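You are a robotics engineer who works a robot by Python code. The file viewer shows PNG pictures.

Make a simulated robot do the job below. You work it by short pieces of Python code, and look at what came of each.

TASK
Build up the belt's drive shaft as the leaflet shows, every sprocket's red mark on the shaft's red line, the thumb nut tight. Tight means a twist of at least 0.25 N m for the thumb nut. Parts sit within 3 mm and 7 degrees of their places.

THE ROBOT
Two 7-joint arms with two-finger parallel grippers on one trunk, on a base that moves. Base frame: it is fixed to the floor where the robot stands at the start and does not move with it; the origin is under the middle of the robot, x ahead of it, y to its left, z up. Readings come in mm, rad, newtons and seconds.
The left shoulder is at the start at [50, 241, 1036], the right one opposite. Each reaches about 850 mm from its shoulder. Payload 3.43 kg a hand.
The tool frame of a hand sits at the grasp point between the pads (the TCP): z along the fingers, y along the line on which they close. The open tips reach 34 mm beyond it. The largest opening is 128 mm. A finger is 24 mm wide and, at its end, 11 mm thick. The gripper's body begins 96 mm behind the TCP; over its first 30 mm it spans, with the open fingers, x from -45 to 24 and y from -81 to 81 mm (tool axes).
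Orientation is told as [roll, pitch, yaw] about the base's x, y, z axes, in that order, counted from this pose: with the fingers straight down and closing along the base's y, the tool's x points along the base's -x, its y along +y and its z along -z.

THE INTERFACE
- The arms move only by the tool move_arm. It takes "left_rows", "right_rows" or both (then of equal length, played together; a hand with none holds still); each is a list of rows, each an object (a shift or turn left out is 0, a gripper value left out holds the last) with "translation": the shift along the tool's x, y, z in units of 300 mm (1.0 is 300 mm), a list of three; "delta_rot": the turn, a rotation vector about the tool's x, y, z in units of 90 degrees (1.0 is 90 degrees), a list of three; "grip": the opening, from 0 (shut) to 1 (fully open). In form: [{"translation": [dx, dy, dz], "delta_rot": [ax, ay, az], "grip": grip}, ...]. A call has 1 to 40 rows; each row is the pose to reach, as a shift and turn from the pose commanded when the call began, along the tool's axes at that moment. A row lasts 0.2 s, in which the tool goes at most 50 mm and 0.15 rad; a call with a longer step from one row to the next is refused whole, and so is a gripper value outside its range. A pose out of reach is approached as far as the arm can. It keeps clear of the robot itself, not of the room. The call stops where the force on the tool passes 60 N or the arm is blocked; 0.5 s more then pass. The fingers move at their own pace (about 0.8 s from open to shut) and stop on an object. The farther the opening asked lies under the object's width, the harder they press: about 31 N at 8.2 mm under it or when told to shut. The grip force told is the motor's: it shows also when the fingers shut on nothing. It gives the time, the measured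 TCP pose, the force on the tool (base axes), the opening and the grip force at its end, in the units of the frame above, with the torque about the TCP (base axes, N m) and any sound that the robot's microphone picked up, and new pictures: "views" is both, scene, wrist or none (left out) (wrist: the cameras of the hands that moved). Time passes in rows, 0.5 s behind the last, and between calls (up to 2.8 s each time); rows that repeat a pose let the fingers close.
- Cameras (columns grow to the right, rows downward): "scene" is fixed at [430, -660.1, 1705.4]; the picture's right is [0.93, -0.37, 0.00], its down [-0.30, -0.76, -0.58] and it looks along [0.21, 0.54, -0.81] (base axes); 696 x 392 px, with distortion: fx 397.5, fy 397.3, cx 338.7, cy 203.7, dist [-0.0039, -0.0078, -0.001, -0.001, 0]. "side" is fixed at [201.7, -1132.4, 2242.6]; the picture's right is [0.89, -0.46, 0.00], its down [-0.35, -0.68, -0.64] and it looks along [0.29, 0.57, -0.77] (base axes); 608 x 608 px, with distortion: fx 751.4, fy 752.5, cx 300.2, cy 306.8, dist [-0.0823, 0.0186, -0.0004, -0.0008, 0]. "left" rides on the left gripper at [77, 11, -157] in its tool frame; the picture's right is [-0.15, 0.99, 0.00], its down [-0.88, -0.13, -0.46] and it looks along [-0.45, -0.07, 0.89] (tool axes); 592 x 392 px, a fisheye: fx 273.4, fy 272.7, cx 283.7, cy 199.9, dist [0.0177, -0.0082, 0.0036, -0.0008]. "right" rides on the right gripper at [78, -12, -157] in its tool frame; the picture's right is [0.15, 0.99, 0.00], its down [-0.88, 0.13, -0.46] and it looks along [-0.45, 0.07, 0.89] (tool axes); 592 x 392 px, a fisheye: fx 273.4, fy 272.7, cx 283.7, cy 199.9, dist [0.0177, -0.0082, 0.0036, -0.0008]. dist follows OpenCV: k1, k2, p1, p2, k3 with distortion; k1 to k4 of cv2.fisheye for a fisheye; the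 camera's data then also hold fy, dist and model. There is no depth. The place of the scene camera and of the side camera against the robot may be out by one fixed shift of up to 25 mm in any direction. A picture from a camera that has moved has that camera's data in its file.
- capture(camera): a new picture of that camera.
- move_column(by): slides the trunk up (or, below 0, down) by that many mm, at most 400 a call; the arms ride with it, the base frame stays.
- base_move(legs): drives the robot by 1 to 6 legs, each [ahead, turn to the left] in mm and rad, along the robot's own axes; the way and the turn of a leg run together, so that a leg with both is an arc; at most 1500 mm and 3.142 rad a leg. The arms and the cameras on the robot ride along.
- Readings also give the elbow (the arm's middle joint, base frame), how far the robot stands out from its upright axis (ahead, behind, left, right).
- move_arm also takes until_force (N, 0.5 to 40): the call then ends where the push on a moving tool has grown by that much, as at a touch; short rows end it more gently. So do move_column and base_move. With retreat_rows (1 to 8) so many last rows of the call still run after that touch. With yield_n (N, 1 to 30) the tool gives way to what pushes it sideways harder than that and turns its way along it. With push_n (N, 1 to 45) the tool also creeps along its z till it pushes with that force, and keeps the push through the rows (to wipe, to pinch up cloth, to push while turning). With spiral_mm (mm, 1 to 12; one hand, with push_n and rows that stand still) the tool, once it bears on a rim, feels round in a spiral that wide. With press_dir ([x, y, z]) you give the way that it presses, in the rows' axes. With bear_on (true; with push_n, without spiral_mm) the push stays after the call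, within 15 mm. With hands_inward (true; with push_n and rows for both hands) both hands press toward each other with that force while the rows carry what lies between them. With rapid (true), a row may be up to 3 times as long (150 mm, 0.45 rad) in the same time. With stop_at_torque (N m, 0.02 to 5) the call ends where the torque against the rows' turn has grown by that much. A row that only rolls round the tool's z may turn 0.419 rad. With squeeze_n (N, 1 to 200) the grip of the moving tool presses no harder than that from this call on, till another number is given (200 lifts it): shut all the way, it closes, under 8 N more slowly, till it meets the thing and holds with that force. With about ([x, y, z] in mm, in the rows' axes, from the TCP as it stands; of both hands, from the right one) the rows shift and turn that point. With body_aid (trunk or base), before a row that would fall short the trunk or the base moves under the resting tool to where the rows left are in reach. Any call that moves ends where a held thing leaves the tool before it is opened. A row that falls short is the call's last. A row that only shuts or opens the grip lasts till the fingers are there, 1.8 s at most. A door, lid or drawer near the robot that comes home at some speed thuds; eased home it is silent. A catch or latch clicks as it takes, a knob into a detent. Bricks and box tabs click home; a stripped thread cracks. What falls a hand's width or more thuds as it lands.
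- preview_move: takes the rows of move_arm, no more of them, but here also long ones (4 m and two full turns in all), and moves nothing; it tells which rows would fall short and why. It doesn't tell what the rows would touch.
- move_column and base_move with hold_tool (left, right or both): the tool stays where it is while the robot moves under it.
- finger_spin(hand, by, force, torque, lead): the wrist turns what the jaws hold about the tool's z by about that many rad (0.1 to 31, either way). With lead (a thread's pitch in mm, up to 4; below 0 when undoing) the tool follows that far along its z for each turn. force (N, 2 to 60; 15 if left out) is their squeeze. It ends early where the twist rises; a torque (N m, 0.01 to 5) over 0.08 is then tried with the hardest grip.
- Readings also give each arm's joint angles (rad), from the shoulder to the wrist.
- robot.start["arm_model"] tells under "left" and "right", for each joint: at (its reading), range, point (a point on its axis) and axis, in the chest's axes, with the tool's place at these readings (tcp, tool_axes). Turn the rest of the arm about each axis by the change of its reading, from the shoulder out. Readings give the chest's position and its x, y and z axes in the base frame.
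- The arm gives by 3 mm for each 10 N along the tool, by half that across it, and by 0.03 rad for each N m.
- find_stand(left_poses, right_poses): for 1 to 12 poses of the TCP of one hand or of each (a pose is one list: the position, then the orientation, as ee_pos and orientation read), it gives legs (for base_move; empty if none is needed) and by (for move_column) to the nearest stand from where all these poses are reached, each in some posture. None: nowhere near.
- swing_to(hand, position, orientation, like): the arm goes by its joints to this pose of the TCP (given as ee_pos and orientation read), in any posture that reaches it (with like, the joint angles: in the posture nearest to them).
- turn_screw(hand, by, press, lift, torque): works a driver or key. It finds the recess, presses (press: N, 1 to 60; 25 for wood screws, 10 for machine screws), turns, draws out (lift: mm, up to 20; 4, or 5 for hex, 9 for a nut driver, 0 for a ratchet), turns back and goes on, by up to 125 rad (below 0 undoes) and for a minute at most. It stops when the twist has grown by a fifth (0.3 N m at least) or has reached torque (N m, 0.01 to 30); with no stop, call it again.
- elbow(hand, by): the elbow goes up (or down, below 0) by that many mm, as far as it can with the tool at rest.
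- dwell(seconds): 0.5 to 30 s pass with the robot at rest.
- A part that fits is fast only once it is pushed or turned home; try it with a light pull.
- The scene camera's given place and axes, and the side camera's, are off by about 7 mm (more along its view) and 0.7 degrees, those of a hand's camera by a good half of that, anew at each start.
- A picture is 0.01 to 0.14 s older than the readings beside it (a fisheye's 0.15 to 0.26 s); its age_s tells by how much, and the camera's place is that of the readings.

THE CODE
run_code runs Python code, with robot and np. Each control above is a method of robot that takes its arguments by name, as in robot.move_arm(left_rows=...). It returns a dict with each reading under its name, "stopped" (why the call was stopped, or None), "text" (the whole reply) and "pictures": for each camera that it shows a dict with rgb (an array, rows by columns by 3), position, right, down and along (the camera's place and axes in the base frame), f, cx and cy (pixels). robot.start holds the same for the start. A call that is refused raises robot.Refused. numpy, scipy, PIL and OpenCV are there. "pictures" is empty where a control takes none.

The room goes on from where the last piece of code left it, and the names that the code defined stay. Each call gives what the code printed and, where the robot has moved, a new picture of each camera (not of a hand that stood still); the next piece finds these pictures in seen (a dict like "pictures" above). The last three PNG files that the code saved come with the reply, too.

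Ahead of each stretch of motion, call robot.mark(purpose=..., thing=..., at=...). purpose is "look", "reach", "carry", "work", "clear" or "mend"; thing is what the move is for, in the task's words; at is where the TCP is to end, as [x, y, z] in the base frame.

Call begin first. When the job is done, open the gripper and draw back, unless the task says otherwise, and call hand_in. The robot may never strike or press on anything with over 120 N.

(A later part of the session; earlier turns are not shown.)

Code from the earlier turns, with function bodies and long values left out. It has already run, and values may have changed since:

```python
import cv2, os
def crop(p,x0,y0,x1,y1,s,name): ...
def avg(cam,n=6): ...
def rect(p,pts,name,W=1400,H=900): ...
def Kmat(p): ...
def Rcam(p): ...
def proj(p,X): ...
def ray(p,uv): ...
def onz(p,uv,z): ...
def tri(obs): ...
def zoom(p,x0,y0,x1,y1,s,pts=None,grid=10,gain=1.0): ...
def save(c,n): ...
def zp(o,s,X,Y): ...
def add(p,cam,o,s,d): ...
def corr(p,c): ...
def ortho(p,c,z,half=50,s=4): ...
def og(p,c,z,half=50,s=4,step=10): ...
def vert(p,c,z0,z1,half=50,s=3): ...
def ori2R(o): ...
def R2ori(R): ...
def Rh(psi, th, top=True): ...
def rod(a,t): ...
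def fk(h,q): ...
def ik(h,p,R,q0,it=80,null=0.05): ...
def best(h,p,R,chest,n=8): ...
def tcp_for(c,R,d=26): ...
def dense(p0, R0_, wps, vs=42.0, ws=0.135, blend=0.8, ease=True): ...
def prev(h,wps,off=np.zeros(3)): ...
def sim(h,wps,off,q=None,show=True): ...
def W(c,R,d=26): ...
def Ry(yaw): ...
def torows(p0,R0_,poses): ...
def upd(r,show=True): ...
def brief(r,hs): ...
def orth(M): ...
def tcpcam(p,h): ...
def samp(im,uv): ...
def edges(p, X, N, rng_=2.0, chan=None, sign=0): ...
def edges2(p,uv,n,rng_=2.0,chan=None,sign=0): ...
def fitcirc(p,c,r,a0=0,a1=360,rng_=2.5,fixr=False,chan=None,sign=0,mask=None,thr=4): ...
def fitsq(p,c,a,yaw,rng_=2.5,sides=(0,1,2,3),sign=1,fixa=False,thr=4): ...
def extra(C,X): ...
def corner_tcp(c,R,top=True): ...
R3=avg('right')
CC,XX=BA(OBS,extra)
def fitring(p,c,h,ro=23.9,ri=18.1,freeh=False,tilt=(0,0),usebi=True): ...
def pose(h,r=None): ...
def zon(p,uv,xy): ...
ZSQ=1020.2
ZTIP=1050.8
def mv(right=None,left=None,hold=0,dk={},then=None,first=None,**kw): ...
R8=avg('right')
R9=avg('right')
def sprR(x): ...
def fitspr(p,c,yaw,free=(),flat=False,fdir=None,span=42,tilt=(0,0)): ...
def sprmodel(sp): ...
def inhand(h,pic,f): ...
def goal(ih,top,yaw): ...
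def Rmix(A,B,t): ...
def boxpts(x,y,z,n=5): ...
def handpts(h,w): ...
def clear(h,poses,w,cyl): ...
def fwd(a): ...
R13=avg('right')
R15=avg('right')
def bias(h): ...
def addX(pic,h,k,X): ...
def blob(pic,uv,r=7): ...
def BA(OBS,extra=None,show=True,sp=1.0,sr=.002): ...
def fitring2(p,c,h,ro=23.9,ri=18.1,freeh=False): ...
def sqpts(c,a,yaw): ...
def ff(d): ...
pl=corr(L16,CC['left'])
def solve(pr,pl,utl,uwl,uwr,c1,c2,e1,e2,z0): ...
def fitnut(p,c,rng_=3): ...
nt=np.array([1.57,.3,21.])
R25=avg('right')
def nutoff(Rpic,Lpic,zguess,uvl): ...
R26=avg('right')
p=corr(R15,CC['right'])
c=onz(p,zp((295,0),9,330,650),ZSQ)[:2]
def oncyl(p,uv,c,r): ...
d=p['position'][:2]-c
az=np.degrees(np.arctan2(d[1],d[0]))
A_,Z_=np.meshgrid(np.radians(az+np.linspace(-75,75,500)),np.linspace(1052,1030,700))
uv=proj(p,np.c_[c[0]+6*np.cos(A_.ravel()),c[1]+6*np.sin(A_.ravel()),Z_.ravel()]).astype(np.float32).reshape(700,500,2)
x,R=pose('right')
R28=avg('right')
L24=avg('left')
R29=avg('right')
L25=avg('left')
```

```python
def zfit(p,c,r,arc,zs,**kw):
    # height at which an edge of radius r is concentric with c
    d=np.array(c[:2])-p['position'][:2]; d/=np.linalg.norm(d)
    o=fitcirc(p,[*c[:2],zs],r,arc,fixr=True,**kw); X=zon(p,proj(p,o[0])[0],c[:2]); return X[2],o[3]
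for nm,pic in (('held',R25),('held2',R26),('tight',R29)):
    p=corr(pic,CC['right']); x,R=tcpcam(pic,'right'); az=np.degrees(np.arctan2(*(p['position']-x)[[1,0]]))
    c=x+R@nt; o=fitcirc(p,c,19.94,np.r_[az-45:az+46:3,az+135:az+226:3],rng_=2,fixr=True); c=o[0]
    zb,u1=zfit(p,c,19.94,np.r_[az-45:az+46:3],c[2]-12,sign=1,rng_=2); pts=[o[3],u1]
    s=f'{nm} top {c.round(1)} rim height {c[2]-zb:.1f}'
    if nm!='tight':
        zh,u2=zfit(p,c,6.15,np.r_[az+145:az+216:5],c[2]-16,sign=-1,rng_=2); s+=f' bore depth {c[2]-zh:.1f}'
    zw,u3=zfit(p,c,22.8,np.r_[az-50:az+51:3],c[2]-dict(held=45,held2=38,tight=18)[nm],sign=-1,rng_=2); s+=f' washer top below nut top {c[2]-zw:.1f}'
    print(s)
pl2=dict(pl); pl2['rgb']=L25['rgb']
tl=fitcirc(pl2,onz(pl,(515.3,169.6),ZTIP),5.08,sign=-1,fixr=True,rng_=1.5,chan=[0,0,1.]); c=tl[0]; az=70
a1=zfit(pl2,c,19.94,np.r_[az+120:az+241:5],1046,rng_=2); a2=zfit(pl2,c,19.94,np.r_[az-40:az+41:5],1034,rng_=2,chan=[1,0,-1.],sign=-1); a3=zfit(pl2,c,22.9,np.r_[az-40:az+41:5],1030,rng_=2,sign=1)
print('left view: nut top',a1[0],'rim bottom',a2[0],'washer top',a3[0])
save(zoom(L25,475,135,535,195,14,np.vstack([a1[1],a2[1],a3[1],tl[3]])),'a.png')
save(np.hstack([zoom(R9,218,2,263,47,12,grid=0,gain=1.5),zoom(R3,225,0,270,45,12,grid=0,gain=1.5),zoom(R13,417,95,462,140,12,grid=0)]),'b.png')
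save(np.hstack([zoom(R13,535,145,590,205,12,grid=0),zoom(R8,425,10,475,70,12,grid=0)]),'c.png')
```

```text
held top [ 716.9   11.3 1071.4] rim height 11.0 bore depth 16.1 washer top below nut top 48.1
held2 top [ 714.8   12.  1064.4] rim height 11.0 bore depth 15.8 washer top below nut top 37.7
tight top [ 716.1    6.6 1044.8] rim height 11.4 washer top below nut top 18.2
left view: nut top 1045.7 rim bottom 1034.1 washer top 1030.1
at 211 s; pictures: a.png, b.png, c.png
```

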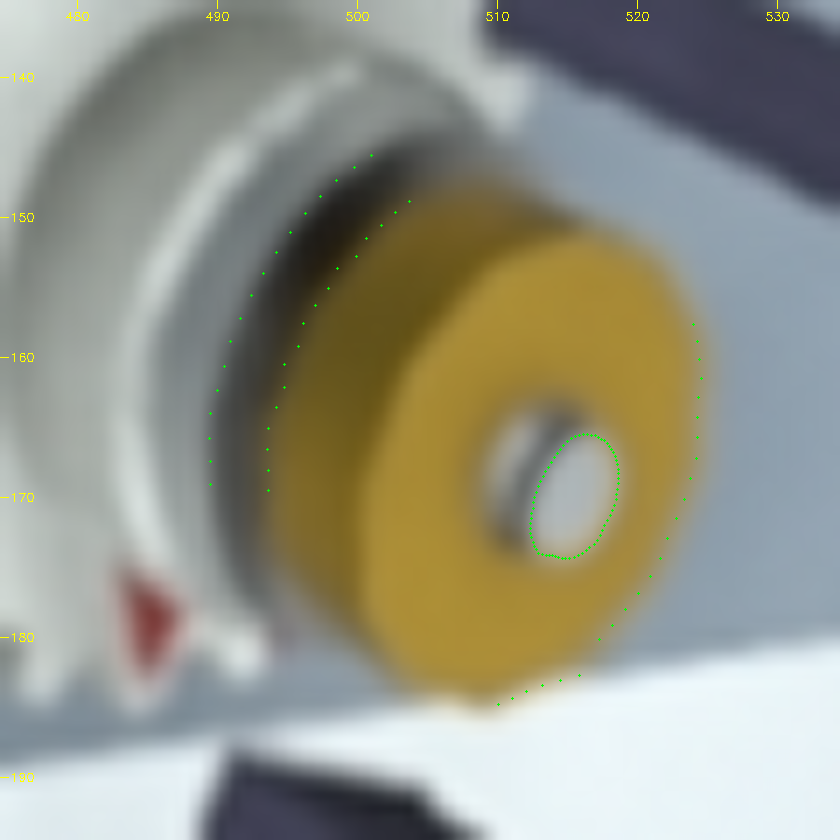

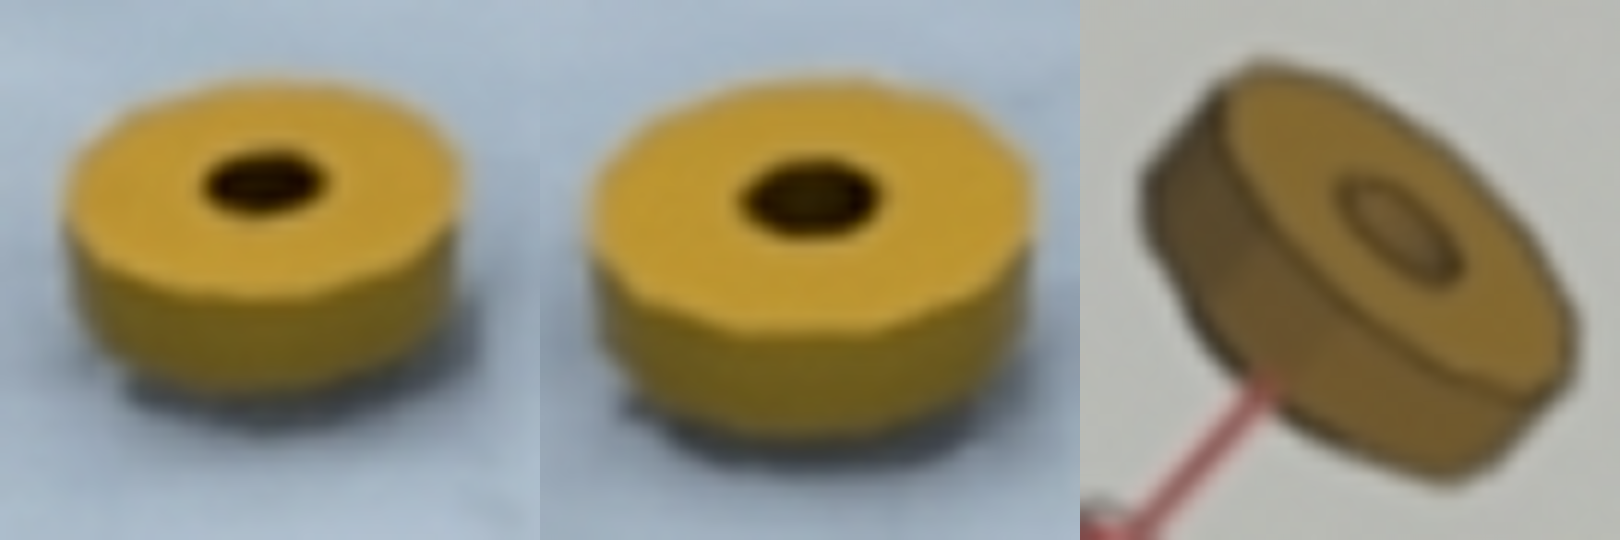

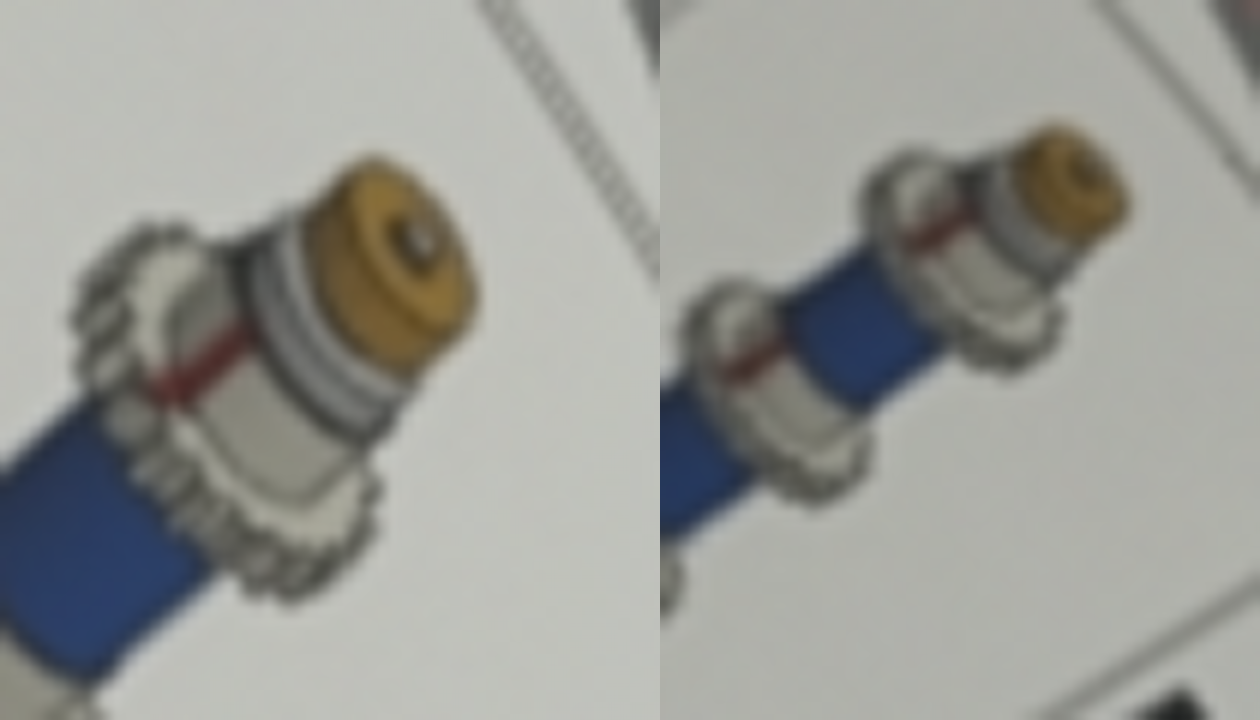

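```python
x,R=pose('right')
w=[(x+[0,0,55],R,70,22),((640,-190,1130),R,70)]
print(prev('right',w)['text'])
robot.mark(purpose='clear',thing='thumb nut',at=[640,-190,1130])
r=mv(right=w)
a=avg('scene'); b=avg('side'); L26=avg('left')
save(np.hstack([zoom(a,305,100,385,215,8),zoom(b,235,210,315,325,8)]),'a.png'); save(zoom(L26,365,70,540,200,6),'b.png')
```

```text
every row is in reach
t 213.5 stopped: None
right pos [636.9, -188.4, 1128.0] ori [-0.06 -0.4  81.76] F [0.3, 0.6, -0.1] T [0.0, -0.01, -0.01] w 70.1 ff 0.1 
  q [2.513, 0.7, -2.018, 1.808, -0.855, 1.63, 2.681] elbow [455.5, -427.0, 1330.6]
chest [250.8, -0.3, 1136.6] {"right joints allow a turn about the tool's z of": [0.524, -5.934]}
 aim right [ 640. -190. 1130.] [ 0.11 -0.26 81.75] got [ 638.4 -189.5 1128.7] [-0.01 -0.4  81.82]
at 213 s; pictures: scene, right, side, a.png, b.png
```

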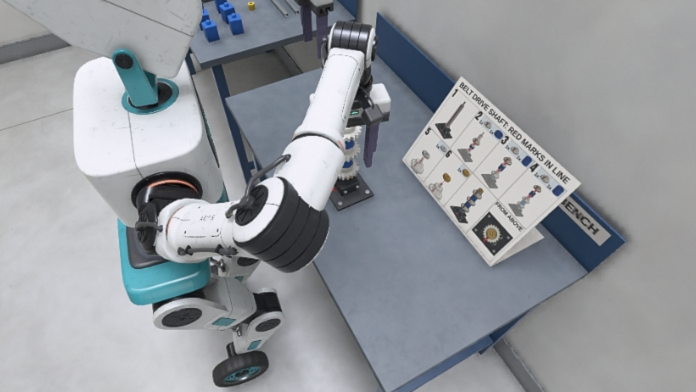

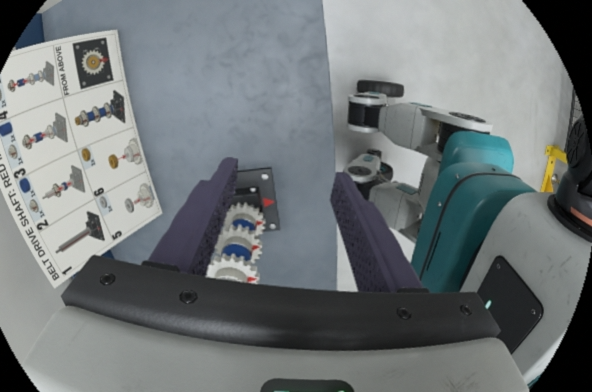

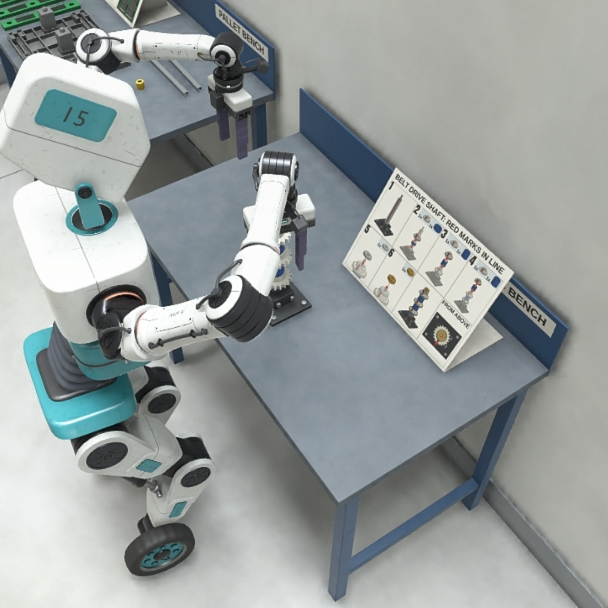

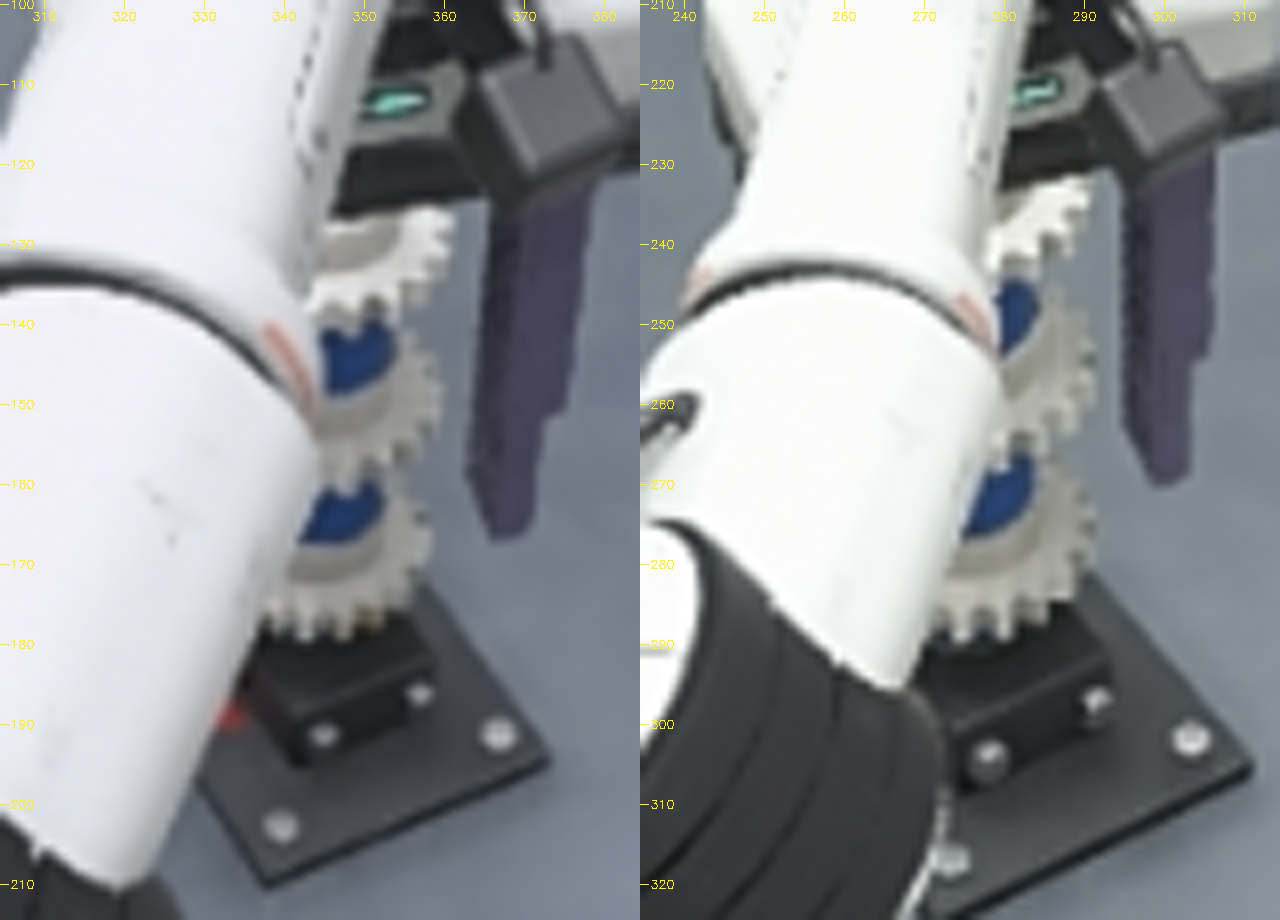

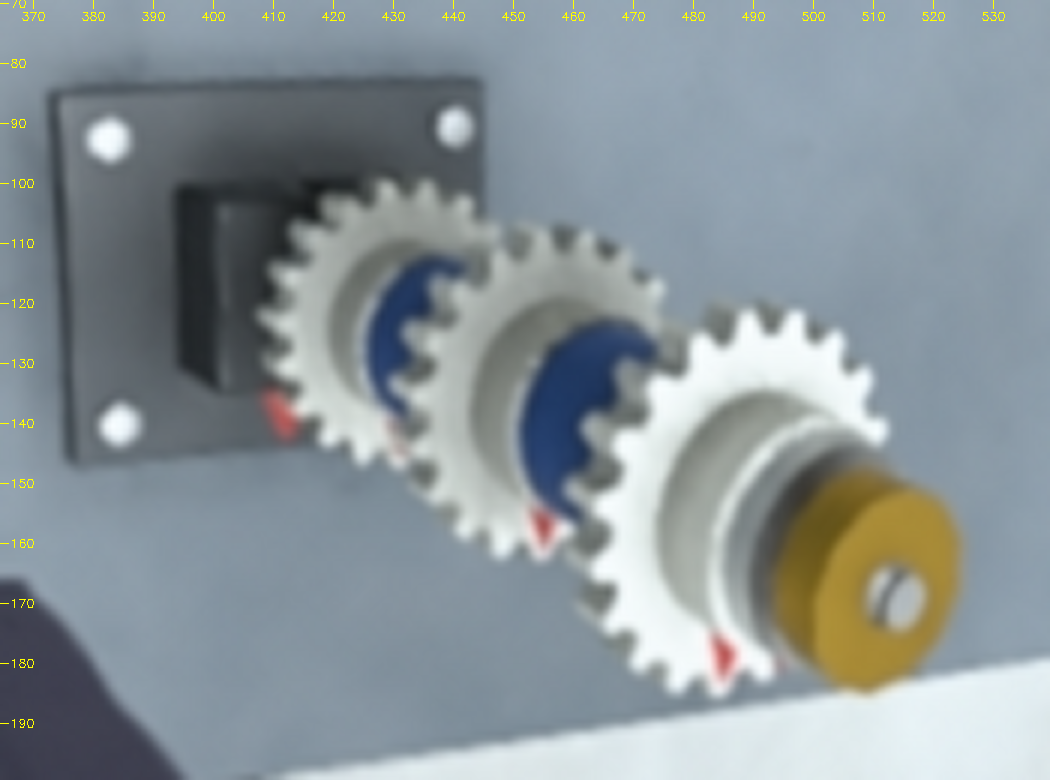

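Request:
hand_in()

```text
Handed in.
```

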